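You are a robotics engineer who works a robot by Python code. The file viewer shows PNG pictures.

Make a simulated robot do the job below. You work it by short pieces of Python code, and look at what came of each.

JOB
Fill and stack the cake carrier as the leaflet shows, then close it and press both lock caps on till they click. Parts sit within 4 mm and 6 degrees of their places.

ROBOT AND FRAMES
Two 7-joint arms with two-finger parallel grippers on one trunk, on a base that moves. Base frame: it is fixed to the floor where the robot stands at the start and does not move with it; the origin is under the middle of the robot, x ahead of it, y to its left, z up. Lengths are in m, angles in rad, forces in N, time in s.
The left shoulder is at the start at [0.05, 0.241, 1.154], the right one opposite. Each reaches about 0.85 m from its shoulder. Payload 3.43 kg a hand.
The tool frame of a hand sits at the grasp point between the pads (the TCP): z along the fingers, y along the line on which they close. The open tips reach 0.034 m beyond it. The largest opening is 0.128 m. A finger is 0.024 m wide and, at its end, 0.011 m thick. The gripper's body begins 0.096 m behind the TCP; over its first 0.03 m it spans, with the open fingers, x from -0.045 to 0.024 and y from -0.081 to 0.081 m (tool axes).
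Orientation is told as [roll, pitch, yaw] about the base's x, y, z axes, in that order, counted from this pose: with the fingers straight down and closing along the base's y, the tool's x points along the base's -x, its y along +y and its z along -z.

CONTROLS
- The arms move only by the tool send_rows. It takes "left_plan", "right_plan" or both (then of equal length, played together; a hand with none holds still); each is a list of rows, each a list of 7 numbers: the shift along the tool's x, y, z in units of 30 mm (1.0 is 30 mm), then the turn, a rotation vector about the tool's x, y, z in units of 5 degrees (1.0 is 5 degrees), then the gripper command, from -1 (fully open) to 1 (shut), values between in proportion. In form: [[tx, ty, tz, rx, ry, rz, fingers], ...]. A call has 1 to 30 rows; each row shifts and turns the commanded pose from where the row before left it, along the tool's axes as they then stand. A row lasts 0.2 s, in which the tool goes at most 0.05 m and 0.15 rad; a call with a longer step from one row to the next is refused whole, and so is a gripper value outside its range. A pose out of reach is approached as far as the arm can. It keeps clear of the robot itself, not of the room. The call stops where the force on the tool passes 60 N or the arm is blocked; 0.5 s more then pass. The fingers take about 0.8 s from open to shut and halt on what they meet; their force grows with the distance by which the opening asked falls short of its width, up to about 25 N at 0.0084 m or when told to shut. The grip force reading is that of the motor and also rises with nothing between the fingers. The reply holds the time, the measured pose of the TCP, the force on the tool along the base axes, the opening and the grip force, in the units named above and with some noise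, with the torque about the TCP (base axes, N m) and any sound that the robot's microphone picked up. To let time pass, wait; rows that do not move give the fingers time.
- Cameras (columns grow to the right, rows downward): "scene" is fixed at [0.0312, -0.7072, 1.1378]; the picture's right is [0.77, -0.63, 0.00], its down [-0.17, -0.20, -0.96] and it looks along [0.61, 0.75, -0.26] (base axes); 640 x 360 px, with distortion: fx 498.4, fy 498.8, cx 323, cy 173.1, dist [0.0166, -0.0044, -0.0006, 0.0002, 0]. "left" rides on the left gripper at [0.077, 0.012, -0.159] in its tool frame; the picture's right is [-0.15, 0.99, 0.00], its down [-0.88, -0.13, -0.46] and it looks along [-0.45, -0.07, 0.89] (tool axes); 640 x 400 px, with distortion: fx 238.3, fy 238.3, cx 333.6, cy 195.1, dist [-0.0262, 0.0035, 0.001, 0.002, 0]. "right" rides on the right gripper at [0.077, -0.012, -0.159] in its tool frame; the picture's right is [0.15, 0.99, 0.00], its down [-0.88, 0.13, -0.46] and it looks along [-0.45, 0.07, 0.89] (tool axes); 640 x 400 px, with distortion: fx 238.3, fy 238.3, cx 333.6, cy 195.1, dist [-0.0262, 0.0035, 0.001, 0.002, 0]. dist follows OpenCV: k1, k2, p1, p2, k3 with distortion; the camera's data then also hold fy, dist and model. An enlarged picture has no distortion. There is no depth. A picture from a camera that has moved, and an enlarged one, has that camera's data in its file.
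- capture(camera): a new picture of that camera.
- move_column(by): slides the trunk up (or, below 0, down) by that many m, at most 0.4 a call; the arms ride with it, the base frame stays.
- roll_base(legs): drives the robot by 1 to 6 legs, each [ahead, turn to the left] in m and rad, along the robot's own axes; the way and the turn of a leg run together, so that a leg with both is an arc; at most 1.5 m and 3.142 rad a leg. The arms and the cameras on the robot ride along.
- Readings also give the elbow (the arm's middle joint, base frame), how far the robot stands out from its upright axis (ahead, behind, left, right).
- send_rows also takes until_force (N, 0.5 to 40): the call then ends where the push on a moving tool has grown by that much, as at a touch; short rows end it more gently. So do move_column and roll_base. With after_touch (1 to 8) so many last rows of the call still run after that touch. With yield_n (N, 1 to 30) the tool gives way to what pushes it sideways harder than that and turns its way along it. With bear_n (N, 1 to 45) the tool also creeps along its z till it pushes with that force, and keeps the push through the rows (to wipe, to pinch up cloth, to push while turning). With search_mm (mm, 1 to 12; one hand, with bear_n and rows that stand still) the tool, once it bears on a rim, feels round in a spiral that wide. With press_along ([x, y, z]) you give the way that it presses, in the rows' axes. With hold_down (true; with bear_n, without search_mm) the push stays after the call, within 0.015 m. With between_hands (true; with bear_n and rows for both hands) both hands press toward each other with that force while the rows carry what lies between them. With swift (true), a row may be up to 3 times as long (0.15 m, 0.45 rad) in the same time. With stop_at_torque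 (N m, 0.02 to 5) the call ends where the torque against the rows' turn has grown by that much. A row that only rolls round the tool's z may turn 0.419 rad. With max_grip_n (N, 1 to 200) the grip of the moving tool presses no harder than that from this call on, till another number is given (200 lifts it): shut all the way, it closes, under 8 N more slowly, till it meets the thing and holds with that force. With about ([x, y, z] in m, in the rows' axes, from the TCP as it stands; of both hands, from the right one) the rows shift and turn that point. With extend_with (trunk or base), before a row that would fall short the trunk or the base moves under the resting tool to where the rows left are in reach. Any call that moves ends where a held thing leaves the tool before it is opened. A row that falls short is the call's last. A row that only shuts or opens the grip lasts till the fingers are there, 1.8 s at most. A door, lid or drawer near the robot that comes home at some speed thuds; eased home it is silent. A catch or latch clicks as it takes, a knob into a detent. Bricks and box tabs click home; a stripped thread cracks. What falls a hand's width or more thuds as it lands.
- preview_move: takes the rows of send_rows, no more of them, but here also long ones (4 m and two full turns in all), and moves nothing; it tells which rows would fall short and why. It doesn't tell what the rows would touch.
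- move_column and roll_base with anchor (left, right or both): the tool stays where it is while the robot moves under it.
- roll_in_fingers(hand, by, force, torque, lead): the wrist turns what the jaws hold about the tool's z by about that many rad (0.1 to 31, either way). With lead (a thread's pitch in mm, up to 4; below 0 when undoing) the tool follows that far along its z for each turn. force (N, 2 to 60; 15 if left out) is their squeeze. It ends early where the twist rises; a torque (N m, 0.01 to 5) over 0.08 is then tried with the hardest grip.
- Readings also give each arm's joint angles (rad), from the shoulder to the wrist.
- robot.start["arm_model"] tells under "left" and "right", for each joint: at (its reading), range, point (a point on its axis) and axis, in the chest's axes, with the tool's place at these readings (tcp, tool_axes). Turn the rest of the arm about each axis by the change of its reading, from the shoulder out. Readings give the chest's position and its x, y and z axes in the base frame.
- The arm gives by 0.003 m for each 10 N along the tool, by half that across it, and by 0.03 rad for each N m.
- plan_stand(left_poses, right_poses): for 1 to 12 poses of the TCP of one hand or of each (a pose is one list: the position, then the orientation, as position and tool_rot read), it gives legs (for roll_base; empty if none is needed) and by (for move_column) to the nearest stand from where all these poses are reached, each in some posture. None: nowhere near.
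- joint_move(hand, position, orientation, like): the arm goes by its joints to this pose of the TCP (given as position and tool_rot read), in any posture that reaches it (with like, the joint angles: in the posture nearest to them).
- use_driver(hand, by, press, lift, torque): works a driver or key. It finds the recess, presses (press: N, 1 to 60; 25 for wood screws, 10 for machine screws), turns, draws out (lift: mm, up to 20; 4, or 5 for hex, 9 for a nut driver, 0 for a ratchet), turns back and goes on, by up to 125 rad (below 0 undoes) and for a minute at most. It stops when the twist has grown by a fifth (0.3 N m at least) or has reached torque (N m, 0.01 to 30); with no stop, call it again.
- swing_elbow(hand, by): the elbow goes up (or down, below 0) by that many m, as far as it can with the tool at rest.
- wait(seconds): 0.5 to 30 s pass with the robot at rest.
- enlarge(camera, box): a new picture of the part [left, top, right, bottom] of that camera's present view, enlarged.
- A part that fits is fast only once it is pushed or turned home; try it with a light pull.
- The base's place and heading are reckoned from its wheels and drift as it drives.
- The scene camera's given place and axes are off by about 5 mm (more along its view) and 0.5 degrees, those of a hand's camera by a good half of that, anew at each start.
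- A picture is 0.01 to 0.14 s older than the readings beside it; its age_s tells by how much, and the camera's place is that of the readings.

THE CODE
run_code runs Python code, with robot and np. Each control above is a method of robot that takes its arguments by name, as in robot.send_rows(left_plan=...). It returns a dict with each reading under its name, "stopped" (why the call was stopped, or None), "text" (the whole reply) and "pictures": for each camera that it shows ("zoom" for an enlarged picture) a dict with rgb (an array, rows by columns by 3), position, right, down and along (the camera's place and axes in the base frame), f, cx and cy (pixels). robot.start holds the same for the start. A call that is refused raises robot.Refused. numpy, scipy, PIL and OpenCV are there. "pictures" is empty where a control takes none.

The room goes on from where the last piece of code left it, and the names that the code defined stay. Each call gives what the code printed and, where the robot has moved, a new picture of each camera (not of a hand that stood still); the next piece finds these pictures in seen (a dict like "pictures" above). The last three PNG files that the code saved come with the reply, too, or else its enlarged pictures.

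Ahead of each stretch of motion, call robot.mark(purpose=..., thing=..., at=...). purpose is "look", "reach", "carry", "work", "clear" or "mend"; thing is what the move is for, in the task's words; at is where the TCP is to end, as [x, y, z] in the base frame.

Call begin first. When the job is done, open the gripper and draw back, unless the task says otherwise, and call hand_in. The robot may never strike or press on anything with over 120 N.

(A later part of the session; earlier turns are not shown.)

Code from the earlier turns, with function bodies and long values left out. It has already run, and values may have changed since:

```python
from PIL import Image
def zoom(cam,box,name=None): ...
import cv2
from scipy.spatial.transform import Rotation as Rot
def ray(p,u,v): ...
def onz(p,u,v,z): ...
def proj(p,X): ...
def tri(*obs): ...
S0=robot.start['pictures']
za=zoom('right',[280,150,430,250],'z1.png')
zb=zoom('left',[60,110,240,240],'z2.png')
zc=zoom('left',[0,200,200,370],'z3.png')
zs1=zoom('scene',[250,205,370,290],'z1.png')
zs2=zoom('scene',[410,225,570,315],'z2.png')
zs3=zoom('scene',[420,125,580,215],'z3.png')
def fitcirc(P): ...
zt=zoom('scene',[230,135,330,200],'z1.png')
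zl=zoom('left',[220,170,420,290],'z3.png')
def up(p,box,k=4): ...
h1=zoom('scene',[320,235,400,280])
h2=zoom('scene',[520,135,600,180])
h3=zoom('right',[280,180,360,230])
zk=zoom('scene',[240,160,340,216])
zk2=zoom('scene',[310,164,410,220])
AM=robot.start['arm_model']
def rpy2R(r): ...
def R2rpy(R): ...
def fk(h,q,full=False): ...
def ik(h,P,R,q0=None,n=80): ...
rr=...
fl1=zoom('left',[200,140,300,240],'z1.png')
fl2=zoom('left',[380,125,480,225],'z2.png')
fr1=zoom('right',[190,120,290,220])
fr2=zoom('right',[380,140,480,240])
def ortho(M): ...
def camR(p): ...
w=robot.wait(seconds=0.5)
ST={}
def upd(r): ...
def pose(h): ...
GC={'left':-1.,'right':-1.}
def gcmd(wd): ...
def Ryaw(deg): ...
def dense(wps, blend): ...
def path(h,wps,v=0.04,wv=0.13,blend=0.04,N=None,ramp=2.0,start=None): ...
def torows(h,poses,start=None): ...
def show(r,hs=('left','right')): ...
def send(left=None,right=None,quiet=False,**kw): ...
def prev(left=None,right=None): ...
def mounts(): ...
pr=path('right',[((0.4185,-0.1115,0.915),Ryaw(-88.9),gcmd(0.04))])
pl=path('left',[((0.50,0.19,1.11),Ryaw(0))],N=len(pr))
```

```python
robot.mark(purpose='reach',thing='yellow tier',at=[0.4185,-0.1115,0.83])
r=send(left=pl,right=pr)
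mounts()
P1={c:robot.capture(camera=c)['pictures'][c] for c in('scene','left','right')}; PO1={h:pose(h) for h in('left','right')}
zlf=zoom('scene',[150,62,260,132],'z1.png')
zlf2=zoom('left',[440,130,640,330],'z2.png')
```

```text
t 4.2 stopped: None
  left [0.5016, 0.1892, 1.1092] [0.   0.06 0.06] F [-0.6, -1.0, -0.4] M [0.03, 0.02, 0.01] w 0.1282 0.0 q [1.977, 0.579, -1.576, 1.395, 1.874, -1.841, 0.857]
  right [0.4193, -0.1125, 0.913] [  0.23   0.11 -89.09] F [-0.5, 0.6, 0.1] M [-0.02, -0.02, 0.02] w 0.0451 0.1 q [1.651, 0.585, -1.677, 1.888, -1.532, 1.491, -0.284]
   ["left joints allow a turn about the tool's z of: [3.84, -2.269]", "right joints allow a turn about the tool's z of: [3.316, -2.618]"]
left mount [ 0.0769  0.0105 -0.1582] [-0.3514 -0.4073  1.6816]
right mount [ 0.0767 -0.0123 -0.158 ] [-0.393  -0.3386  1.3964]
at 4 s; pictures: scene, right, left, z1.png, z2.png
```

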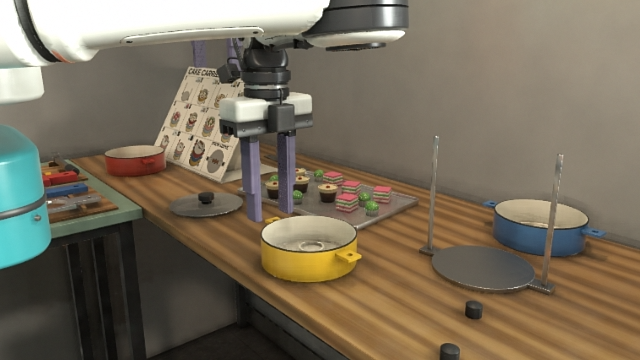

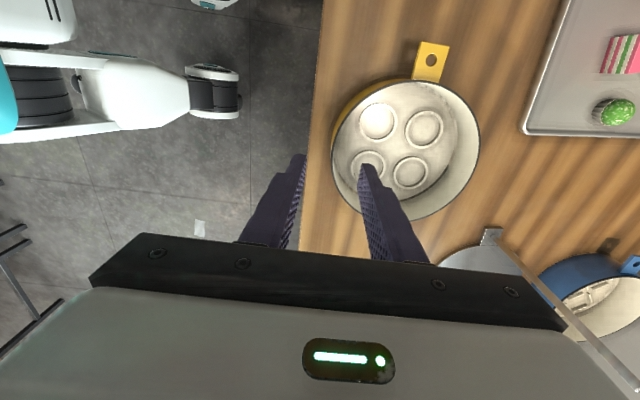

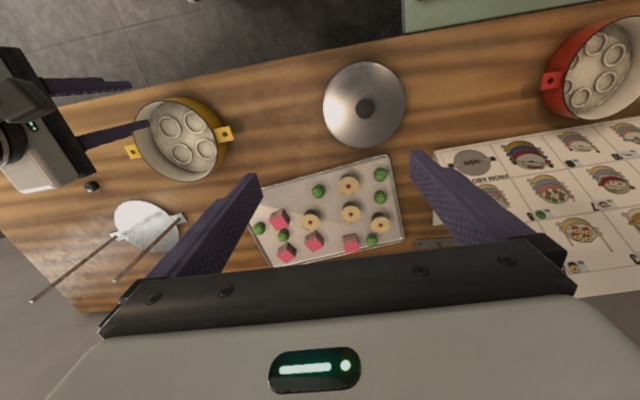

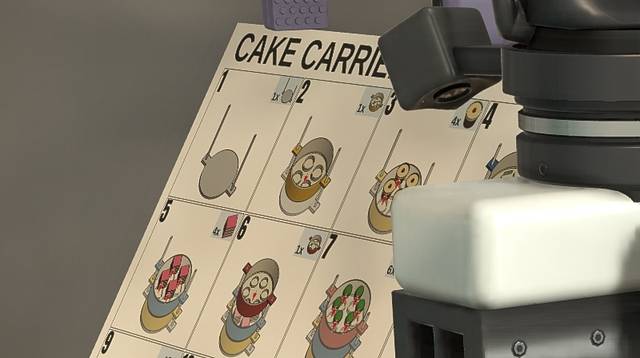

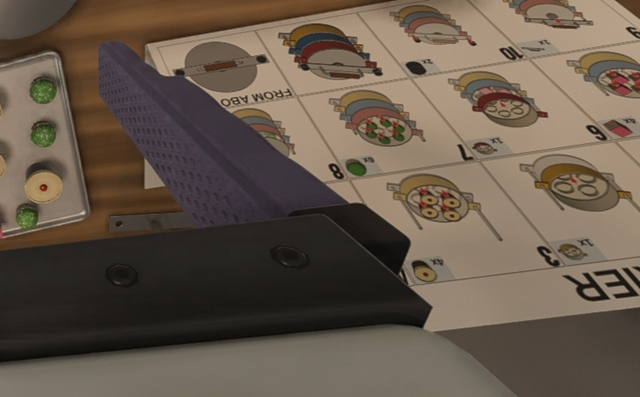

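```python
print(r['text']); print(r['pictures'].keys())
for h in('left','right'):
    print(h,'seen',seen[h]['position'],'cap',P1[h]['position'], 'reply',r['pictures'].get(h,{}).get('position'))
    Pm,Rm=fk(h,ST[h+'_joint angles']); Pm=Pm+np.array(ST['chest position']); print(' model',Pm,np.degrees(R2rpy(Rm)),'reading',pose(h)[0], 'mount from model',Rm.T@(P1[h]['position']-Pm))
A1=zoom('right',[300,30,510,230],'z1.png')
A2=zoom('left',[240,145,420,275],'z2.png')
A3=zoom('left',[520,10,640,130],'z3.png')
A4=zoom('left',[110,85,250,190]); A5=zoom('left',[15,185,205,315]); A6=zoom('right',[430,210,640,400]); A7=zoom('left',[310,55,420,155])
A8=zoom('right',[390,30,470,90]);A9=zoom('right',[520,0,640,145])
```

```text
time: 4.2
left_position: [0.5016, 0.1892, 1.1092]
left_tool_rot: [0.0, 0.001, 0.001]
left_wrist_force: [-0.6, -1.0, -0.4]
left_moment: [0.03, 0.02, 0.01]
left_grip_width: 0.1282
left_gripper_force: 0.0
left_joint angles: [1.977, 0.579, -1.576, 1.395, 1.874, -1.841, 0.857]
left_elbow: [0.2999, 0.3947, 1.2624]
right_position: [0.4193, -0.1125, 0.913]
right_tool_rot: [0.004, 0.002, -1.555]
right_wrist_force: [-0.5, 0.6, 0.1]
right_moment: [-0.02, -0.02, 0.02]
right_grip_width: 0.0451
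right_gripper_force: 0.1
right_joint angles: [1.651, 0.585, -1.677, 1.888, -1.532, 1.491, -0.284]
right_elbow: [0.3166, -0.394, 1.172]
left joints allow a turn about the tool's z of: [3.84, -2.269]
right joints allow a turn about the tool's z of: [3.316, -2.618]
trunk travel left (down, up): [-0.325, 0.076]
robot x, y, heading: [0.0017, -0.0002, -0.001]
stands out: [0.549, 0.28, 0.457, 0.455]
chest position: [0.0003, 0.0007, 1.1535]
chest axes: [[1.0, 0.0, 0.0], [0.0, 1.0, 0.0], [0.0, 0.0, 1.0]]
dict_keys([])
left seen [0.4248 0.1996 1.2675] cap [0.4248 0.1996 1.2675] reply None
 model [0.5015 0.1903 1.1098] [ 0.0786 -0.0061  0.0391] reading [0.5016 0.1892 1.1092] mount from model [ 0.0767  0.0096 -0.1577]
right seen [ 0.4052 -0.0363  1.0711] cap [ 0.4052 -0.0363  1.0711] reply None
 model [ 0.4202 -0.1127  0.914 ] [  0.3059  -0.0739 -89.3601] reading [ 0.4193 -0.1125  0.913 ] mount from model [ 0.0763 -0.0133 -0.1573]
at 4 s; pictures: z1.png, z2.png, z3.png
```

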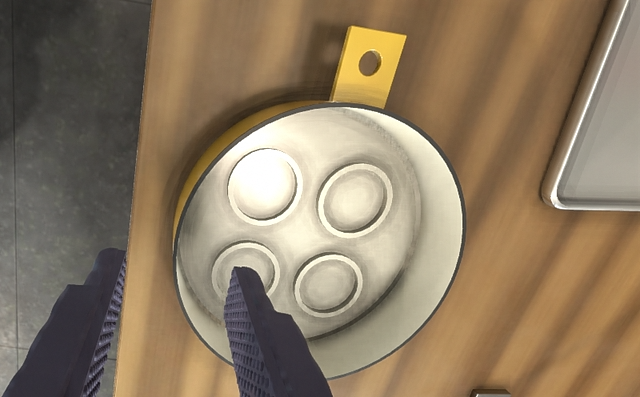

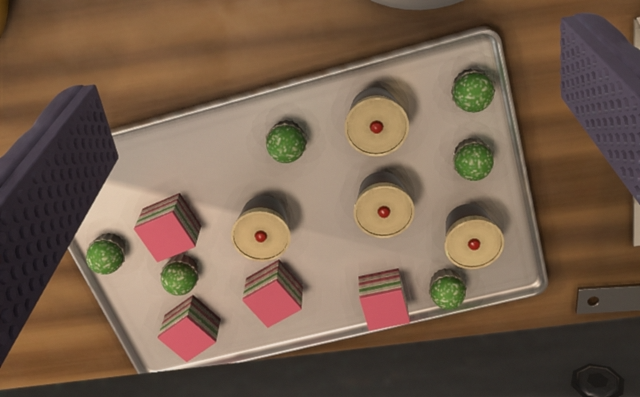

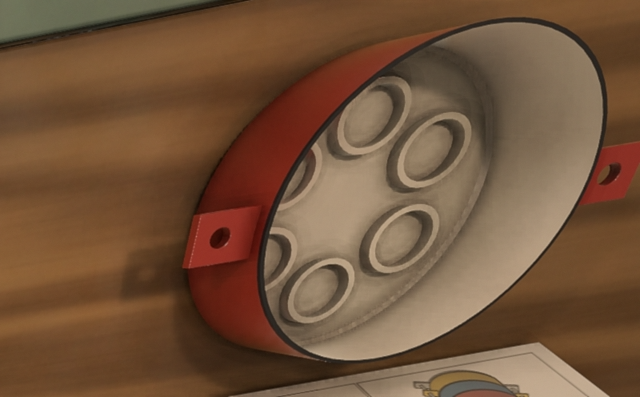

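```python
B1=zoom('right',[0,190,130,370],'z1.png'); B2=zoom('right',[0,0,260,160],'z2.png')
pR=P1['right']
for uv in [(60,300),(25,228),(30,242),(0,255),(35,312),(0,345),(200,228)]: print(uv,onz(pR,*uv,0.0))
print('knee',tri((pR,240,98),(S0['right'],360,47)))
print('table edge',onz(pR,323,0,0.78),onz(pR,299,250,0.78))
pL=P1['left']
print('green',onz(pL,403,33,0.78),onz(pL,404,0,0.78),onz(pL,585,2,0.78), onz(S0['left'],420,48,.78),onz(S0['left'],420,0,.78),onz(S0['right'],554,176,.78),onz(S0['right'],640,20,.78))
Image.fromarray(A6['rgb']).save('z3.png')
```

```text
(60, 300) [-1.215  -1.6632  0.    ]
(25, 228) [-1.193  -1.0589  0.    ]
(30, 242) [-1.2072 -1.1615  0.    ]
(0, 255) [-1.4408 -1.3001  0.    ]
(35, 312) [-1.4484 -1.831   0.    ]
(0, 345) [-1.9134 -2.3162  0.    ]
(200, 228) [-0.1929 -0.8952  0.    ]
knee (array([ 0.1757, -0.1231,  0.4211]), [0.0073, 0.0073])
table edge [0.3856 0.0266 0.78  ] [ 0.3928 -0.2875  0.78  ]
green [0.379  0.3265 0.78  ] [0.3328 0.3291 0.78  ] [0.3749 0.6279 0.78  ] [0.3786 0.3265 0.78  ] [0.3242 0.3259 0.78  ] [0.3763 0.3154 0.78  ] [0.0948 0.3031 0.78  ]
at 4 s; pictures: z1.png, z2.png, z3.png
```

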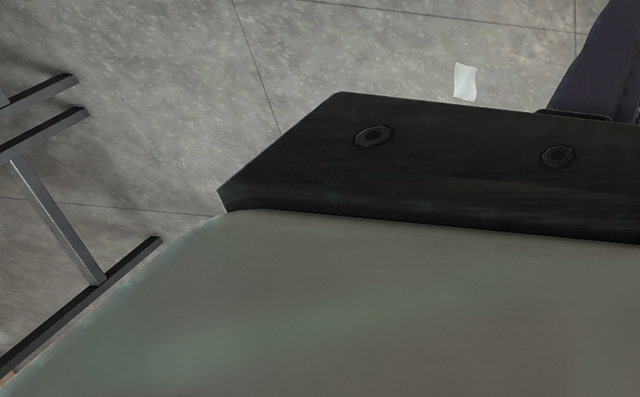

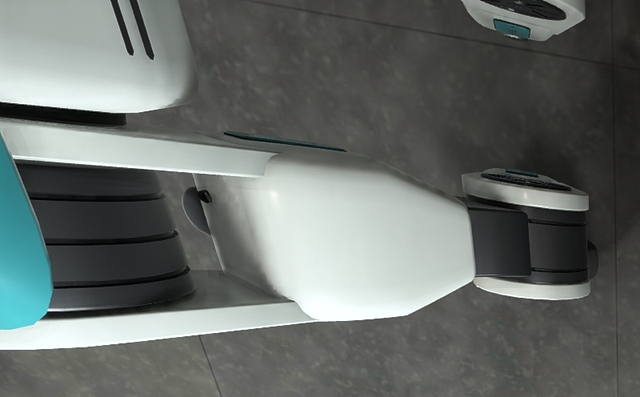

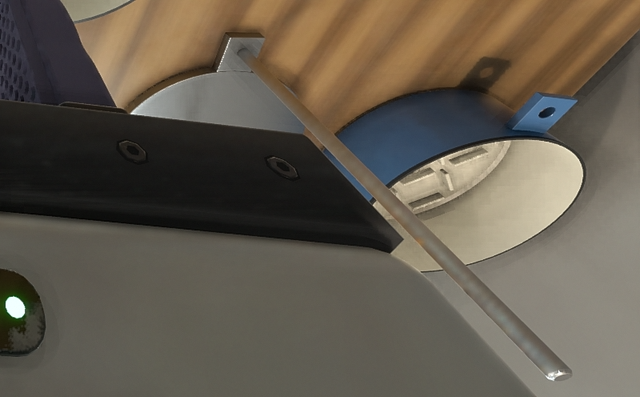

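```python
from scipy.ndimage import map_coordinates, gaussian_filter
from scipy.optimize import least_squares
from PIL import ImageDraw
for uv in [(18,115),(105,90),(150,95),(188,97),(240,98)]:
    o,d=ray(pR,*uv); print(uv,o+d*(-0.125-o[1])/d[1])
def circ(c,R,tilt=(0,0),n=120):
    a=np.linspace(0,2*np.pi,n,endpoint=False); X=np.c_[np.cos(a),np.sin(a),0*a]*R
    return X@Rot.from_rotvec([tilt[0],tilt[1],0]).as_matrix().T+np.array(c)
def ridge(p,X,search,wm=0.0015,sign=-1,thr=12):
    g=gaussian_filter(p['rgb'].astype(float).mean(2),0.7); U=proj(p,X); T=np.roll(U,-1,0)-np.roll(U,1,0); T/=np.linalg.norm(T,axis=1)[:,None]; Nn=np.c_[T[:,1],-T[:,0]]
    dep=(X-p['position'])@p['along']; sc=p['f']/dep; out=[];idx=[]
    H,W=g.shape
    for i in range(len(U)):
        S=max(2.,search*sc[i]); w=max(1.5,wm*sc[i]); t=np.arange(-S,S+0.01,0.25)
        f=lambda tt: map_coordinates(g,[U[i,1]+Nn[i,1]*tt,U[i,0]+Nn[i,0]*tt],order=1,mode='nearest')
        if not(S+w<U[i,0]<W-S-w and S+w<U[i,1]<H-S-w): continue
        c=f(t); a=sign*(c-f(t-w)); b=sign*(c-f(t+w)); e=np.minimum(a,b); k=np.argmax(e)
        if e[k]<thr or k in(0,len(t)-1): continue
        tt=t[k]+np.arange(-1.6*w,1.6*w+0.01,0.1); pr_=gaussian_filter(f(tt),2.0); d=np.gradient(pr_)*sign; m=len(tt)//2
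        t0=0.5*(tt[np.argmax(d[:m])]+tt[m+np.argmin(d[m:])])
        out.append(U[i]+Nn[i]*t0); idx.append(i)
    return np.array(out).reshape(-1,2),np.array(idx,int)
def rays(p,U):
    f=p['f']; fy=p.get('fy',f)
    if p.get('dist') is not None:
        K=np.array([[f,0,p['cx']],[0,fy,p['cy']],[0,0,1.]]); xy=cv2.undistortPoints(U[:,None,:].astype(float),K,np.array(p['dist'],float))[:,0]
    else: xy=(U-[p['cx'],p['cy']])/f
    D=xy[:,:1]*p['right']+xy[:,1:]*p['down']+p['along']; return D/np.linalg.norm(D,axis=1)[:,None]
def circ_res(p,U,c,R,tilt):
    # distance (m, across the ray) from rays to the circle
    Rm=Rot.from_rotvec([tilt[0],tilt[1],0]).as_matrix(); o=Rm.T@(p['position']-np.array(c)); D=rays(p,U)@Rm
    X=o+D*(-o[2]/D[:,2])[:,None]; rho=np.linalg.norm(X[:,:2],axis=1); Tn=np.c_[-X[:,1],X[:,0],0*rho]/rho[:,None]; Rd=np.c_[X[:,0],X[:,1],0*rho]/rho[:,None]
    n=np.cross(Tn,D); n/=np.linalg.norm(n,axis=1)[:,None]
    return (rho-R)*np.abs((n*Rd).sum(1))
def fitrim(pics,c,R=0.0772,tilt=(0,0),free='xy',searches=(0.006,0.003,0.0015),sign=-1,wm=0.0015,thr=12,draw=None,mask=None):
    x=dict(x=c[0],y=c[1],z=c[2],R=R,a=tilt[0],b=tilt[1])
    un=lambda x:((x['x'],x['y'],x['z']),x['R'],(x['a'],x['b']))
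    for S in searches:
        E=[ridge(p,circ(*un(x)),S,wm,sign,thr)[0] for p in pics]
        if mask is not None: E=[e[mask(i,e)] for i,e in enumerate(E)]
        def res(v):
            y=dict(x); y.update(zip(free,v)); return np.concatenate([circ_res(p,e,*un(y)) for p,e in zip(pics,E) if len(e)])*1000
        s=least_squares(res,[x[k] for k in free],loss='cauchy',f_scale=max(0.15,S*150),x_scale=[0.01 if k in'ab' else 0.001 for k in free]); x.update(zip(free,s.x))
    rs=res(s.x)
    if draw:
        ims=[]
        for p,e in zip(pics,E):
            im=Image.fromarray(p['rgb']).copy(); d=ImageDraw.Draw(im)
            for u,v in proj(p,circ(*un(x))): d.point((u,v),fill=(255,0,0))
            for u,v in e: d.point((u,v),fill=(0,255,0))
            ims.append(np.array(im))
        Image.fromarray(np.vstack(ims)).save(draw)
    return np.array(un(x)[0]),round(x['R'],5),np.degrees(un(x)[2]),[len(e) for e in E],round(float(np.median(np.abs(rs))),3)
for nm,p in(('A1',A1),('za',za),('zb',zb),('A4',A4),('zs1',zs1)):
    print(nm,fitrim([p],(0.4955,-0.11,0.833),free='xyR'),fitrim([p],(0.4955,-0.11,0.833),free='xyzab'))
print(fitrim([A1,za],(0.4955,-0.11,0.833),free='xyzR',draw='z1.png'))
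print(fitrim([A1,za,zb,A4],(0.4955,-0.11,0.833),free='xyzR'))
```

```text
(18, 115) [ 0.0767 -0.125   0.8128]
(105, 90) [-0.0038 -0.125   0.6042]
(150, 95) [ 0.0663 -0.125   0.5866]
(188, 97) [ 0.116  -0.125   0.5448]
(240, 98) [ 0.189  -0.125   0.4446]
A1 (array([ 0.4931, -0.1056,  0.833 ]), np.float64(0.07689), array([0., 0.]), [95], 0.048) (array([ 0.4934, -0.1059,  0.8321]), 0.0772, array([0.0034, 0.1413]), [94], 0.04)
za (array([ 0.494 , -0.1101,  0.833 ]), np.float64(0.07726), array([0., 0.]), [111], 0.073) (array([ 0.494 , -0.1101,  0.8329]), 0.0772, array([-0.1525, -0.2615]), [111], 0.038)
zb (array([ 0.4969, -0.1094,  0.833 ]), np.float64(0.07747), array([0., 0.]), [112], 0.12) (array([ 0.4968, -0.109 ,  0.8333]), 0.0772, array([-0.3424,  0.052 ]), [110], 0.051)
A4 (array([ 0.4961, -0.1102,  0.833 ]), np.float64(0.07734), array([0., 0.]), [115], 0.106) (array([ 0.4961, -0.1103,  0.8327]), 0.0772, array([-0.3937, -0.0461]), [115], 0.04)
zs1 (array([ 0.4903, -0.1102,  0.833 ]), np.float64(0.07726), array([0., 0.]), [114], 0.194) (array([ 0.4928, -0.107 ,  0.8314]), 0.0772, array([ 0.3466, -0.1906]), [115], 0.06)
(array([ 0.4969, -0.1092,  0.8279]), np.float64(0.07821), array([0., 0.]), [34, 110], 0.088)
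(array([ 0.4963, -0.1107,  0.8321]), np.float64(0.07747), array([0., 0.]), [19, 85, 93, 115], 0.314)
at 4 s; pictures: z1.png
```

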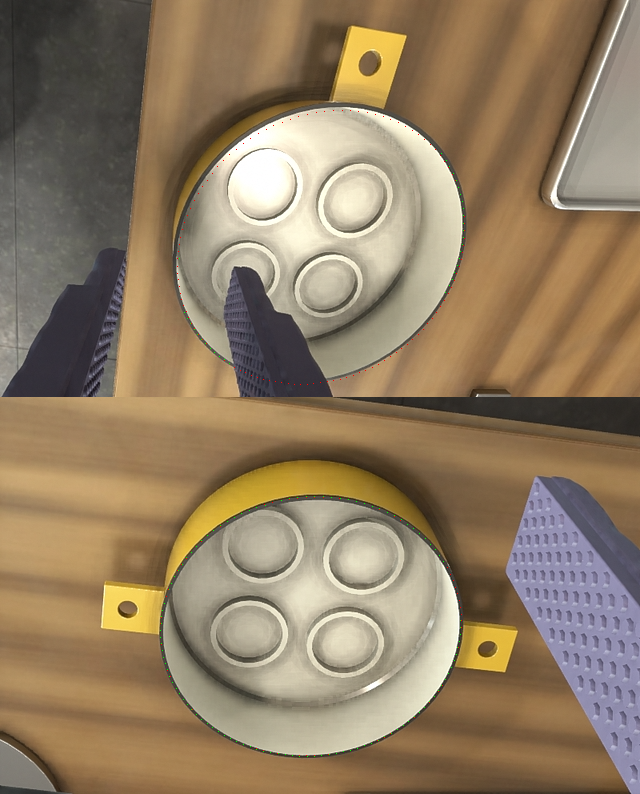

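```python
print('finger mid',onz(A1,126,250,0.879),onz(A1,235,267,0.879))
print('green edge',[onz(S0['scene'],u,v,0.78) for u,v in [(142,208),(50,227)]])
Image.fromarray(S0['right']['rgb'][0:200,480:640]).resize((640,800),Image.BICUBIC).save('z1.png')
def hold(h,n,g=None,at=None):
    P,R=pose(h) if at is None else at[:2]; return [(P,R,GC[h] if g is None else g)]*n
pd=path('right',[((0.4183,-0.1095,0.830),Ryaw(-88.9),gcmd(0.03))],v=0.025)
r=send(right=pd+hold('right',1,1.0,pd[-1]))
G1=zoom('right',[290,10,590,250],'z2.png'); print(fitrim([G1],(0.4934,-0.1059,0.832),free='xyzab'))
```

```text
finger mid [ 0.3937 -0.0999  0.879 ] [ 0.4415 -0.1     0.879 ]
green edge [array([0.3753, 0.3306, 0.78  ]), array([0.1974, 0.3328, 0.78  ])]
t 6.5 stopped: None
  right [0.4169, -0.1115, 0.83] [ -0.11   0.11 -88.81] F [-0.5, 0.0, -0.9] M [0.02, -0.17, -0.02] w 0.0027 25.3 q [1.499, 0.56, -1.765, 1.85, -1.693, 1.365, -0.286]
   ["right joints allow a turn about the tool's z of: [3.316, -2.618]"]
(array([ 0.491 , -0.1071,  0.831 ]), 0.0772, array([ 0.1809, -0.2761]), [64], 0.022)
at 7 s; pictures: scene, right, z1.png, z2.png
```

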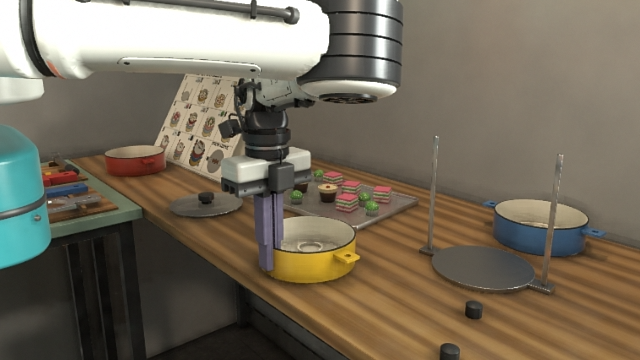

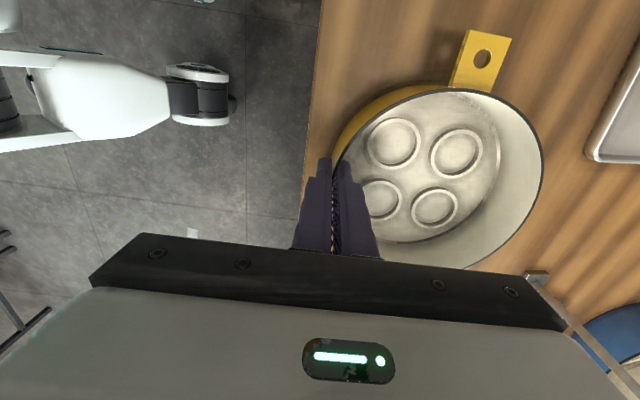

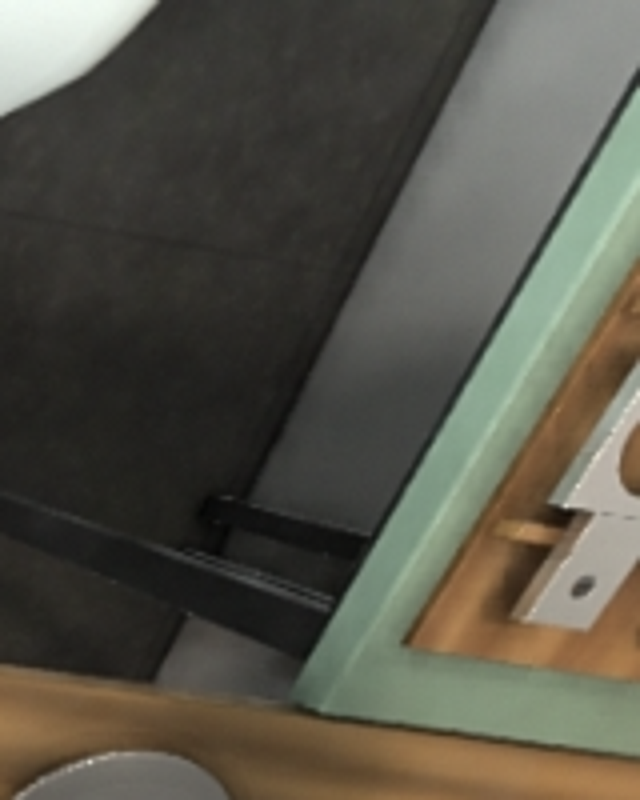

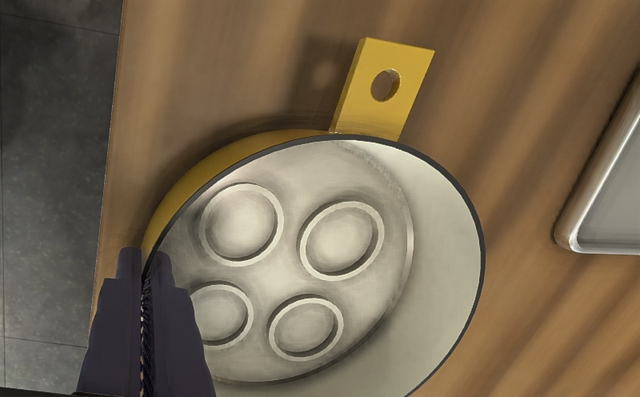

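```python
robot.mark(purpose='carry',thing='yellow tier',at=[0.612,-0.317,1.05])
P,R=pose('right')
r=send(right=path('right',[(P+[0,0,0.06],R),((0.385,-0.105,1.066),Ryaw(-67.3))],v=0.035))
G2=zoom('right',[290,10,590,250],'z2.png')
P,R=pose('right'); c0=P+R@np.array([0.004,0.075,-0.001])
print(fitrim([G2],c0,free='xyzab',searches=(0.01,0.005,0.003,0.0015)),c0)
```

```text
t 8.8 stopped: None
  right [0.39, -0.1038, 1.0674] [ -0.57  -0.46 -67.21] F [0.5, -0.2, -1.6] M [-0.1, 0.14, 0.01] w 0.0026 25.2 q [1.895, 0.543, -1.461, 1.854, -1.218, 1.763, -0.609]
   ["right joints allow a turn about the tool's z of: [4.189, -2.443]"]
(array([ 0.4575, -0.0709,  1.071 ]), 0.0772, array([-0.5425,  0.163 ]), [60], 0.023) [ 0.4576 -0.0711  1.0676]
at 9 s; pictures: scene, right, z2.png
```

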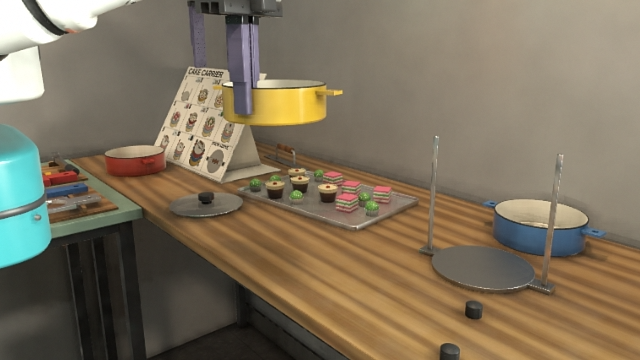

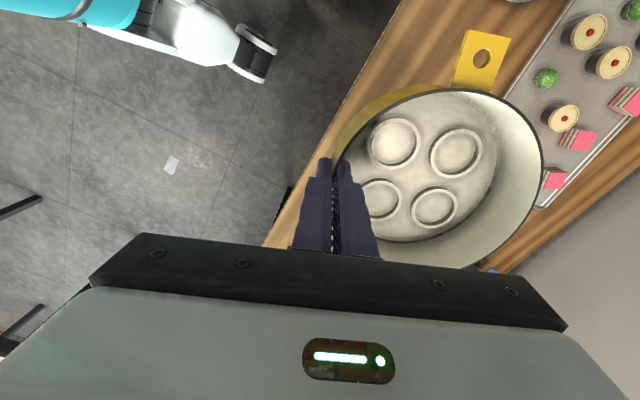

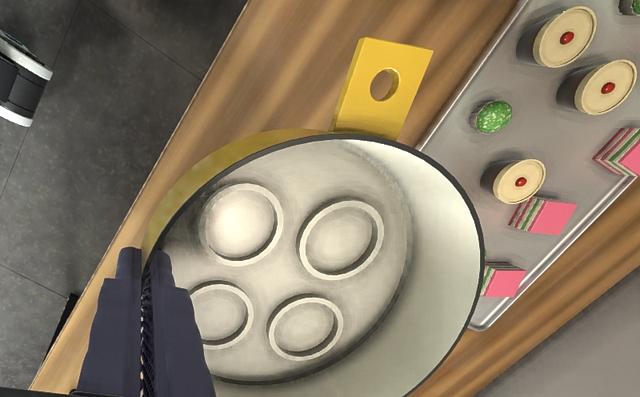

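```python
SC0={'rodtop':zoom('scene',[420,125,580,215]),'base':zoom('scene',[410,225,570,315])}
robot.mark(purpose='carry',thing='yellow tier',at=[0.595,-0.315,1.066])
r=upd(robot.roll_base(legs=[[0.160,-0.829],[0.113,0.585]])); print(r['text'])
mounts()
```

```text
time: 13.0
left_position: [0.7649, -0.0185, 1.1095]
left_tool_rot: [-0.002, 0.0, -0.188]
left_wrist_force: [-0.3, 0.2, -0.4]
left_moment: [0.05, 0.01, -0.02]
left_grip_width: 0.1282
left_gripper_force: 0.1
left_joint angles: [1.974, 0.578, -1.573, 1.393, 1.873, -1.841, 0.857]
left_elbow: [0.6057, 0.2216, 1.2568]
right_position: [0.6, -0.2834, 1.0678]
right_tool_rot: [-0.005, -0.004, -1.363]
right_wrist_force: [-0.1, -0.2, -2.5]
right_moment: [-0.03, 0.15, -0.02]
right_grip_width: 0.0026
right_gripper_force: 25.0
right_joint angles: [1.892, 0.546, -1.459, 1.857, -1.222, 1.758, -0.609]
right_elbow: [0.4689, -0.5454, 1.2399]
trunk travel left (down, up): [-0.325, 0.076]
robot x, y, heading: [0.2373, -0.1095, -0.189]
stands out: [0.55, 0.28, 0.456, 0.444]
chest position: [0.2358, -0.1069, 1.1536]
chest axes: [[0.982, -0.189, 0.0], [0.189, 0.982, 0.0002], [0.0, -0.0003, 1.0]]
left mount [ 0.0763  0.0119 -0.1576] [-0.3509 -0.4054  1.6826]
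right mount [ 0.0778 -0.0122 -0.1577] [-0.3918 -0.3357  1.3947]
at 13 s; pictures: scene, right, left, 065_zoom.png, 066_zoom.png
```

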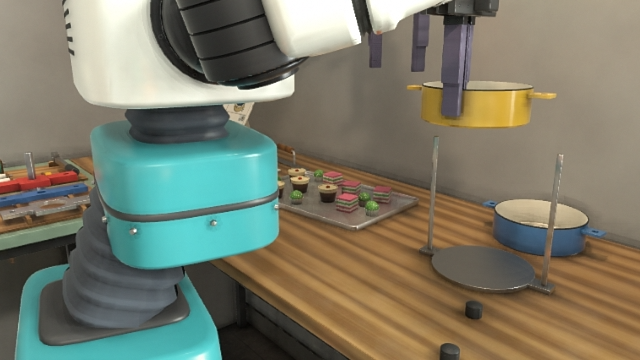

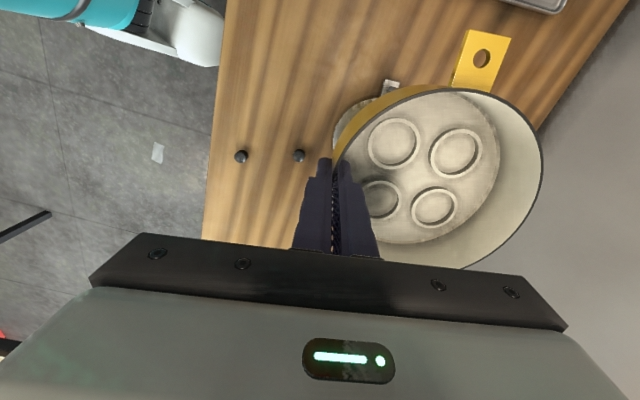

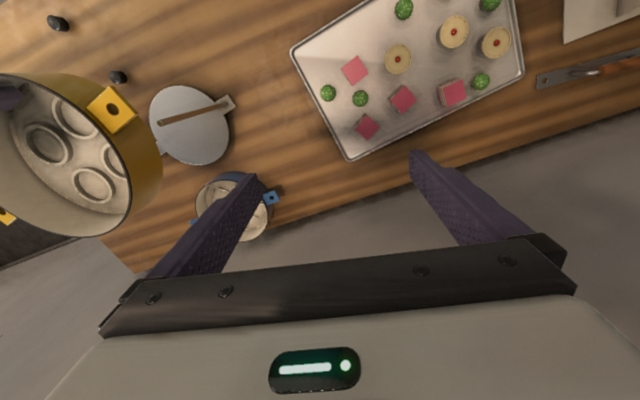

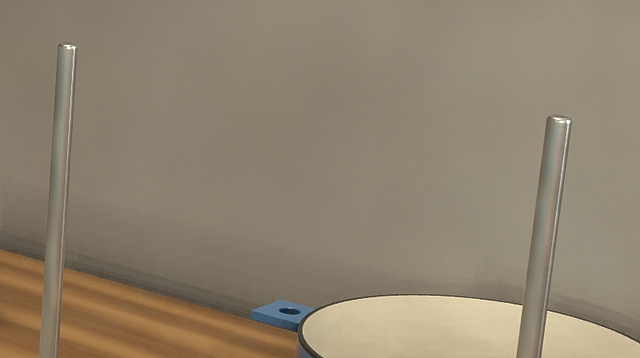

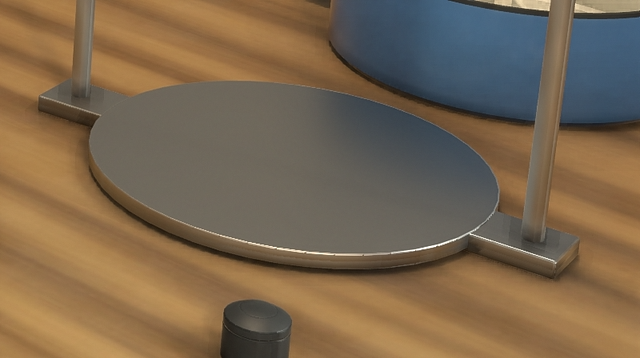

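```python
PO2={h:pose(h) for h in('left','right')}
P2={c:robot.capture(camera=c)['pictures'][c] for c in('scene','left','right')}
C1=zoom('left',[130,70,260,175],'z1.png'); C2=zoom('left',[285,0,535,165],'z2.png'); C3=zoom('left',[0,60,170,245],'z3.png')
C4=zoom('left',[180,160,300,245]); C5=zoom('left',[35,5,145,95]); C6=zoom('left',[525,40,640,100])
C7=zoom('right',[290,10,590,250]); C8=zoom('right',[225,125,325,185]); C9=zoom('right',[330,65,430,135]); C10=zoom('right',[440,20,530,95])
C11=zoom('scene',[400,70,570,165]); C12=zoom('scene',[480,185,610,260]); C13=zoom('scene',[420,295,530,360])
```

```text
at 13 s; pictures: z1.png, z2.png, z3.png
```

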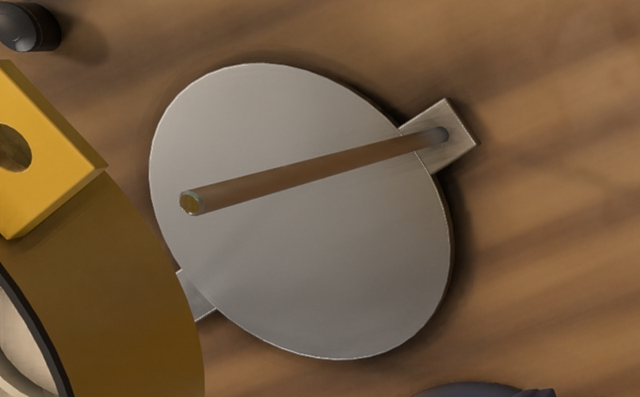

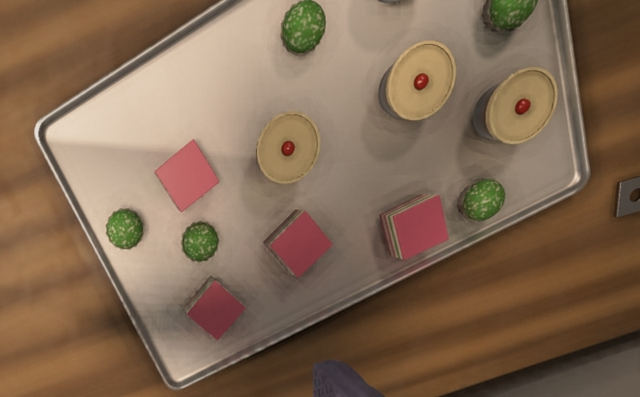

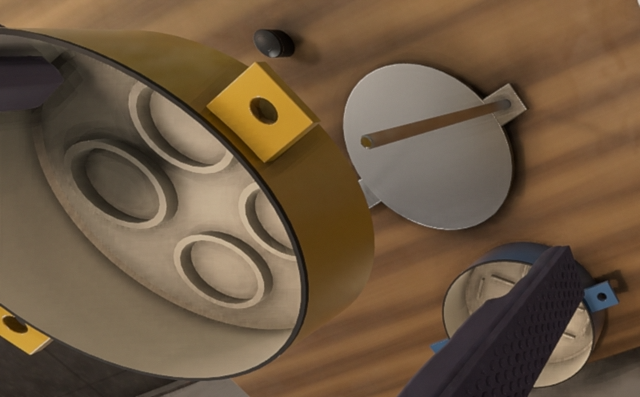

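```python
def save(p,n): Image.fromarray(p['rgb']).save(n)
def stack(ps,n):
    Image.fromarray(np.vstack([p['rgb'] for p in ps])).save(n); print(n,[p['rgb'].shape[0] for p in ps])
stack([C4,C5],'z1.png'); stack([C8,C9],'z2.png'); stack([C11,C13],'z3.png')
```

```text
z1.png [397, 397]
z2.png [397, 397]
z3.png [358, 358]
at 13 s; pictures: z1.png, z2.png, z3.png
```

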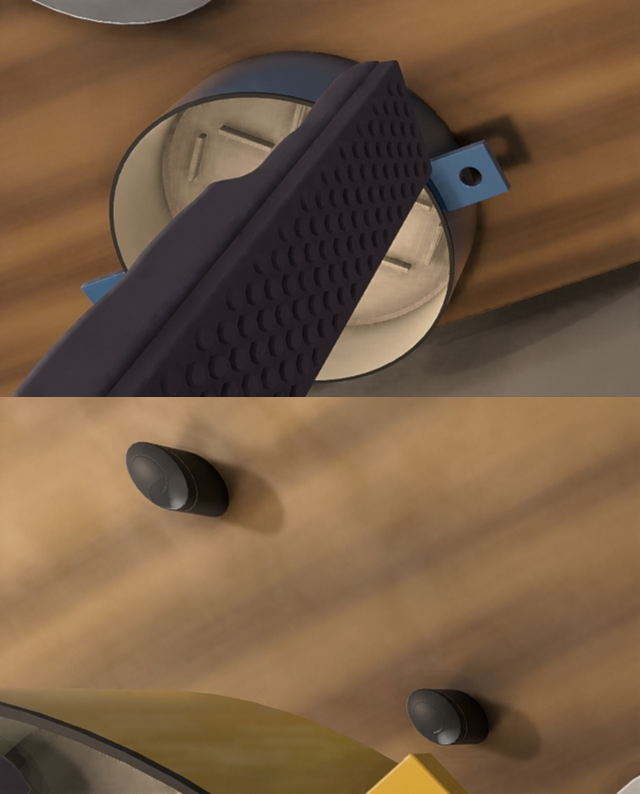

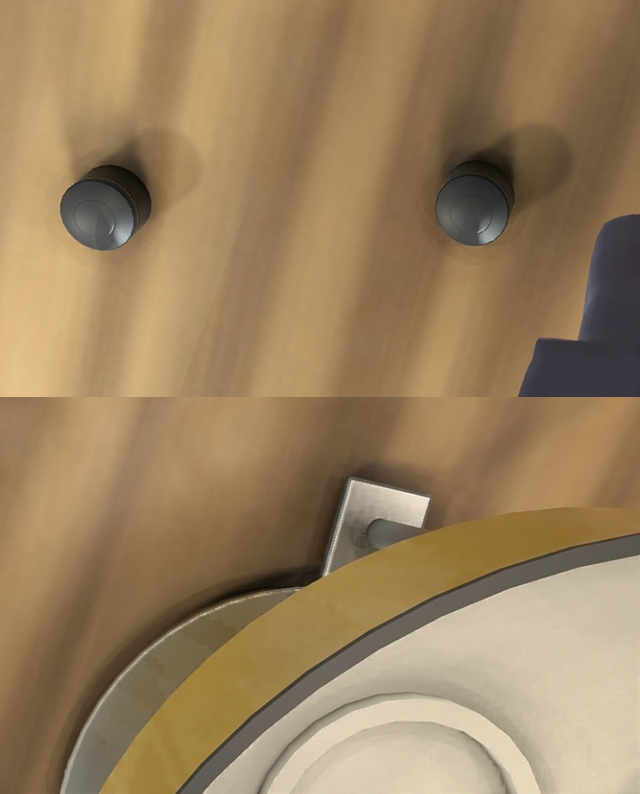

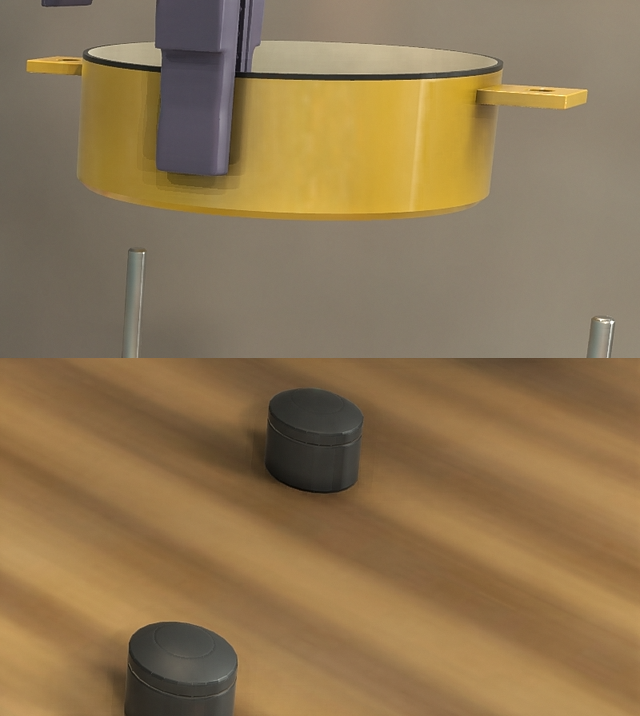

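```python
stack([A5,A4],'z1.png'); stack([C10,C6],'z2.png'); stack([C12,A7],'z3.png')
```

```text
z1.png [397, 397]
z2.png [397, 397]
z3.png [358, 397]
at 13 s; pictures: z1.png, z2.png, z3.png
```

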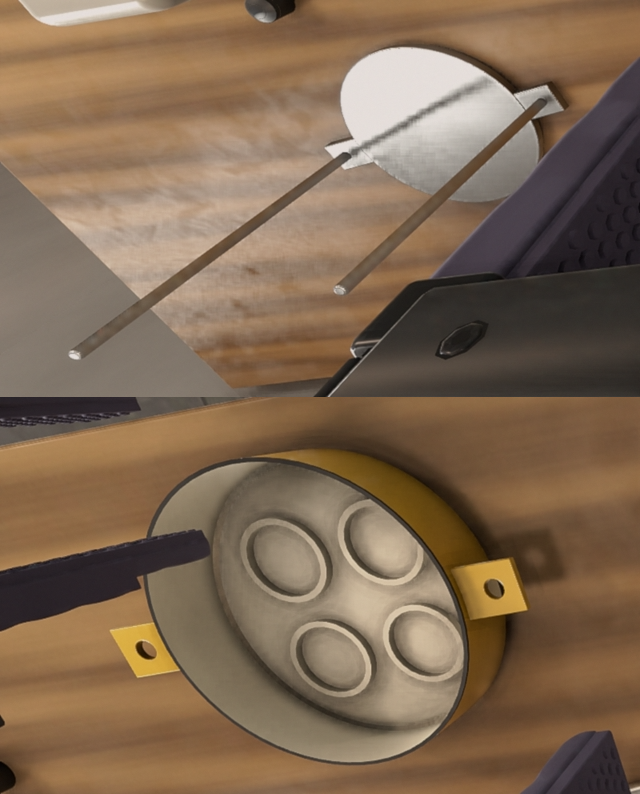

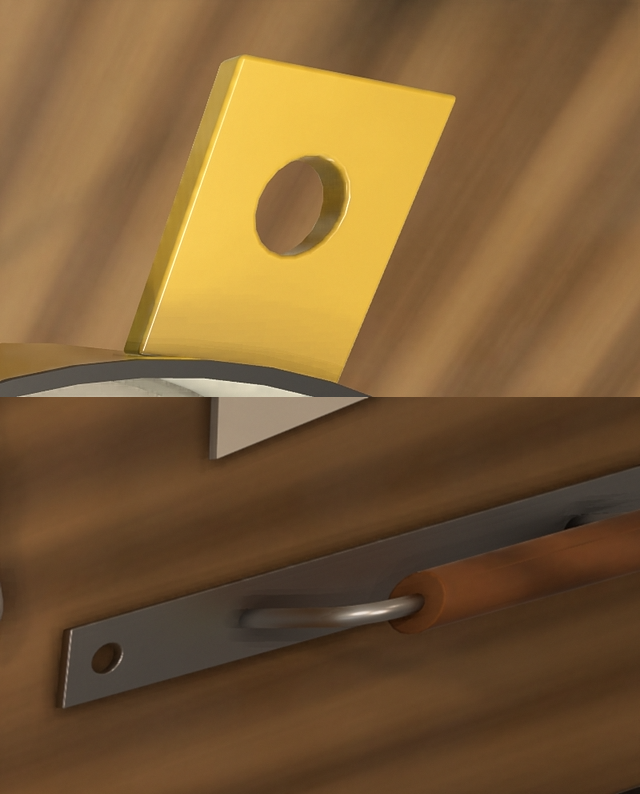

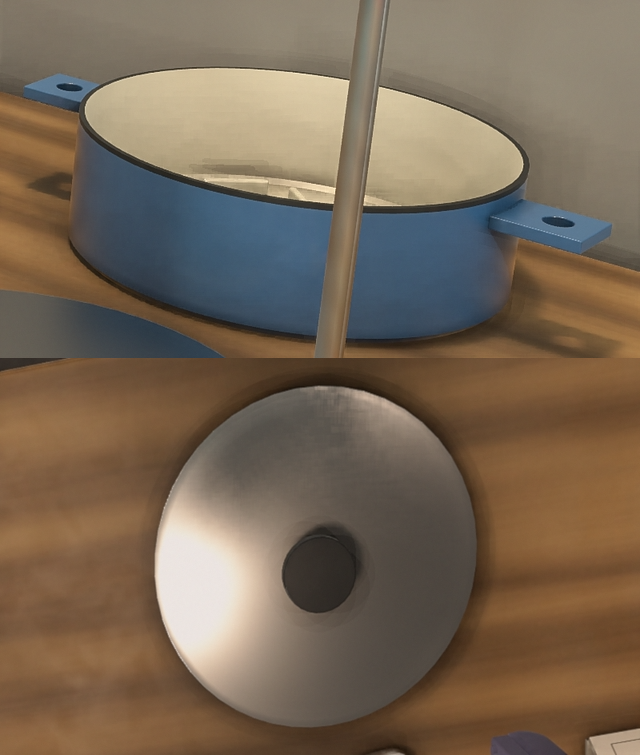

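```python
VIEW={}
def tag(name,cam,epoch,*ps):
    VIEW[name]=(cam,epoch)
    for p in ps: p['view']=name
tag('S','scene',0,zs1,zs2,zs3,zk,zk2,zt,C11,C12,C13,h1,h2)
tag('L0','left',0,zb,zc,zl,fl1,fl2); tag('R0','right',0,za,h3,fr1,fr2)
tag('L1','left',0,A2,A3,A4,A5,A7); tag('R1','right',0,A1,A6,A8,A9); tag('R3','right',0,G2)
tag('L2','left',1,C1,C2,C3,C4,C5,C6); tag('R4','right',1,C7,C8,C9,C10)
def redc(p,u,v,rad=14):
    a=p['rgb'].astype(float); y,x=np.mgrid[:a.shape[0],:a.shape[1]]
    m=((a[...,0]>1.9*a[...,1])&((x-u)**2+(y-v)**2<rad**2)); from scipy.ndimage import binary_fill_holes
    m=binary_fill_holes(m); return x[m].mean(),y[m].mean()
PT=[]
def obs(name,*os,s=1.2):
    for p,u,v in os: PT.append((name,p,float(u),float(v),s))
for nm,os in {'cA':[(zk,223,149),(zl,422,193),(A2,377,127),(G2,567,38)],'cB':[(zk,384,117),(A2,384,212),(C2,421,81),(G2,608,87)],'cC':[(zk,364,65),(A2,474,244),(C2,523,106)],'cD':[(zk,562,170),(A2,261,236),(C2,288,148),(G2,521,181)]}.items():
    obs(nm,*[(p,*redc(p,u,v)) for p,u,v in os],s=1.0)
obs('rodL',(zs3,67,46),(zc,165,366),(A6,557,375),(C1,190.5,202),(A5,340,290))
obs('rodR',(zs3,559,118),(h2,323,154),(A5,75,355))
obs('footL',(zs2,81,94),(C1,441,135),(C9,379,136),(A5,542,103),s=2)
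obs('footR',(zs2,534,238),(A5,345,157),s=2)
obs('lugLa',(zs2,39,96),(C1,446,98),(C9,351,82),(A6,226,34),(A5,550,82),s=1.5)
obs('lugLb',(C1,477,143),(C9,431,99),(A6,263,36),(A5,565,108),s=1.5)
obs('cap1',(C13,317,50),(C8,471,213),(C5,431,317),s=2.5); obs('cap2',(C13,184,282),(C8,96,217),(C5,151,77),s=2)
obs('B.L',(C12,69,87),(A6,546,112),(C4,471,176)); obs('B.R',(C12,558,221))
obs('Y0.L',(za,487,251.5),(zb,483.5,190),(A1,370,63),(zs1,174,63),(A4,494,191.5)); obs('Y0.R',(za,127.5,212),(zb,145,245),(h1,234,156),(h3,213,186),(A4,146,253))
obs('Y1.L',(C10,303,205.5),(C3,263,111),(C11,68,58)); obs('Y1.R',(C3,15,324),(C11,545,90))
obs('hdl',(A2,594,300),(C6,107,260.5))
ED=[]
def addrim(name,p,c,tilt=(0,0),free='xyzab',searches=(0.012,0.006,0.003,0.0015),nmax=30):
    f=fitrim([p],c,tilt=tilt,free=free,searches=searches); U,_=ridge(p,circ(f[0],0.0772,np.radians(f[2])),0.001)
    U=U[np.abs(circ_res(p,U,f[0],0.0772,np.radians(f[2])))<0.0003]; U=U[::max(1,len(U)//nmax)]
    ED.append((name,p,U)); print(name,p['view'],f,len(U)); return f
for p in(za,zb,A1,A4,zs1): addrim('Y0',p,(0.495,-0.109,0.8325))
P,R=pose('right'); c0=P+R@np.array([0.004,0.075,-0.002]); print(c0)
addrim('Y1',C7,c0); addrim('Y1',C3,c0)
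print(tri((C11,68,58),(C3,263,111)),tri((C11,545,90),(C3,15,324)))
for p in (C12,A6,C4): addrim('B',p,(0.868,-0.30,0.8325),free='xyz')
```

```text
Y0 R0 (array([ 0.494 , -0.1101,  0.8329]), 0.0772, array([-0.1468, -0.2669]), [111], 0.036) 37
Y0 L0 (array([ 0.4968, -0.109 ,  0.8334]), 0.0772, array([-0.3385,  0.0495]), [111], 0.049) 35
Y0 R1 (array([ 0.4934, -0.1059,  0.8321]), 0.0772, array([0.0004, 0.1262]), [94], 0.035) 31
Y0 L1 (array([ 0.4961, -0.1103,  0.8327]), 0.0772, array([-0.3927, -0.0444]), [115], 0.042) 38
Y0 S (array([ 0.4928, -0.107 ,  0.8314]), 0.0772, array([ 0.3468, -0.1902]), [115], 0.06) 38
[ 0.6726 -0.264   1.0694]
Y1 R4 (array([ 0.6715, -0.2638,  1.0687]), 0.0772, array([-0.103, -0.239]), [63], 0.042) 31
Y1 L2 (array([ 0.6737, -0.2674,  1.0707]), 0.0772, array([-0.7642,  0.2825]), [60], 0.079) 50
(array([ 0.6553, -0.1796,  1.0611]), [0.0028, 0.0028]) (array([ 0.6936, -0.3698,  1.0612]), [0.0017, 0.0017])
B S (array([ 0.8654, -0.3   ,  0.8334]), 0.0772, array([0., 0.]), [114], 0.199) 42
B R1 (array([ 0.8683, -0.2955,  0.8326]), 0.0772, array([0., 0.]), [80], 0.079) 37
B L2 (array([ 0.8713, -0.2868,  0.8333]), 0.0772, array([0., 0.]), [67], 0.089) 32
at 13 s; pictures: none, as the robot has not moved
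```

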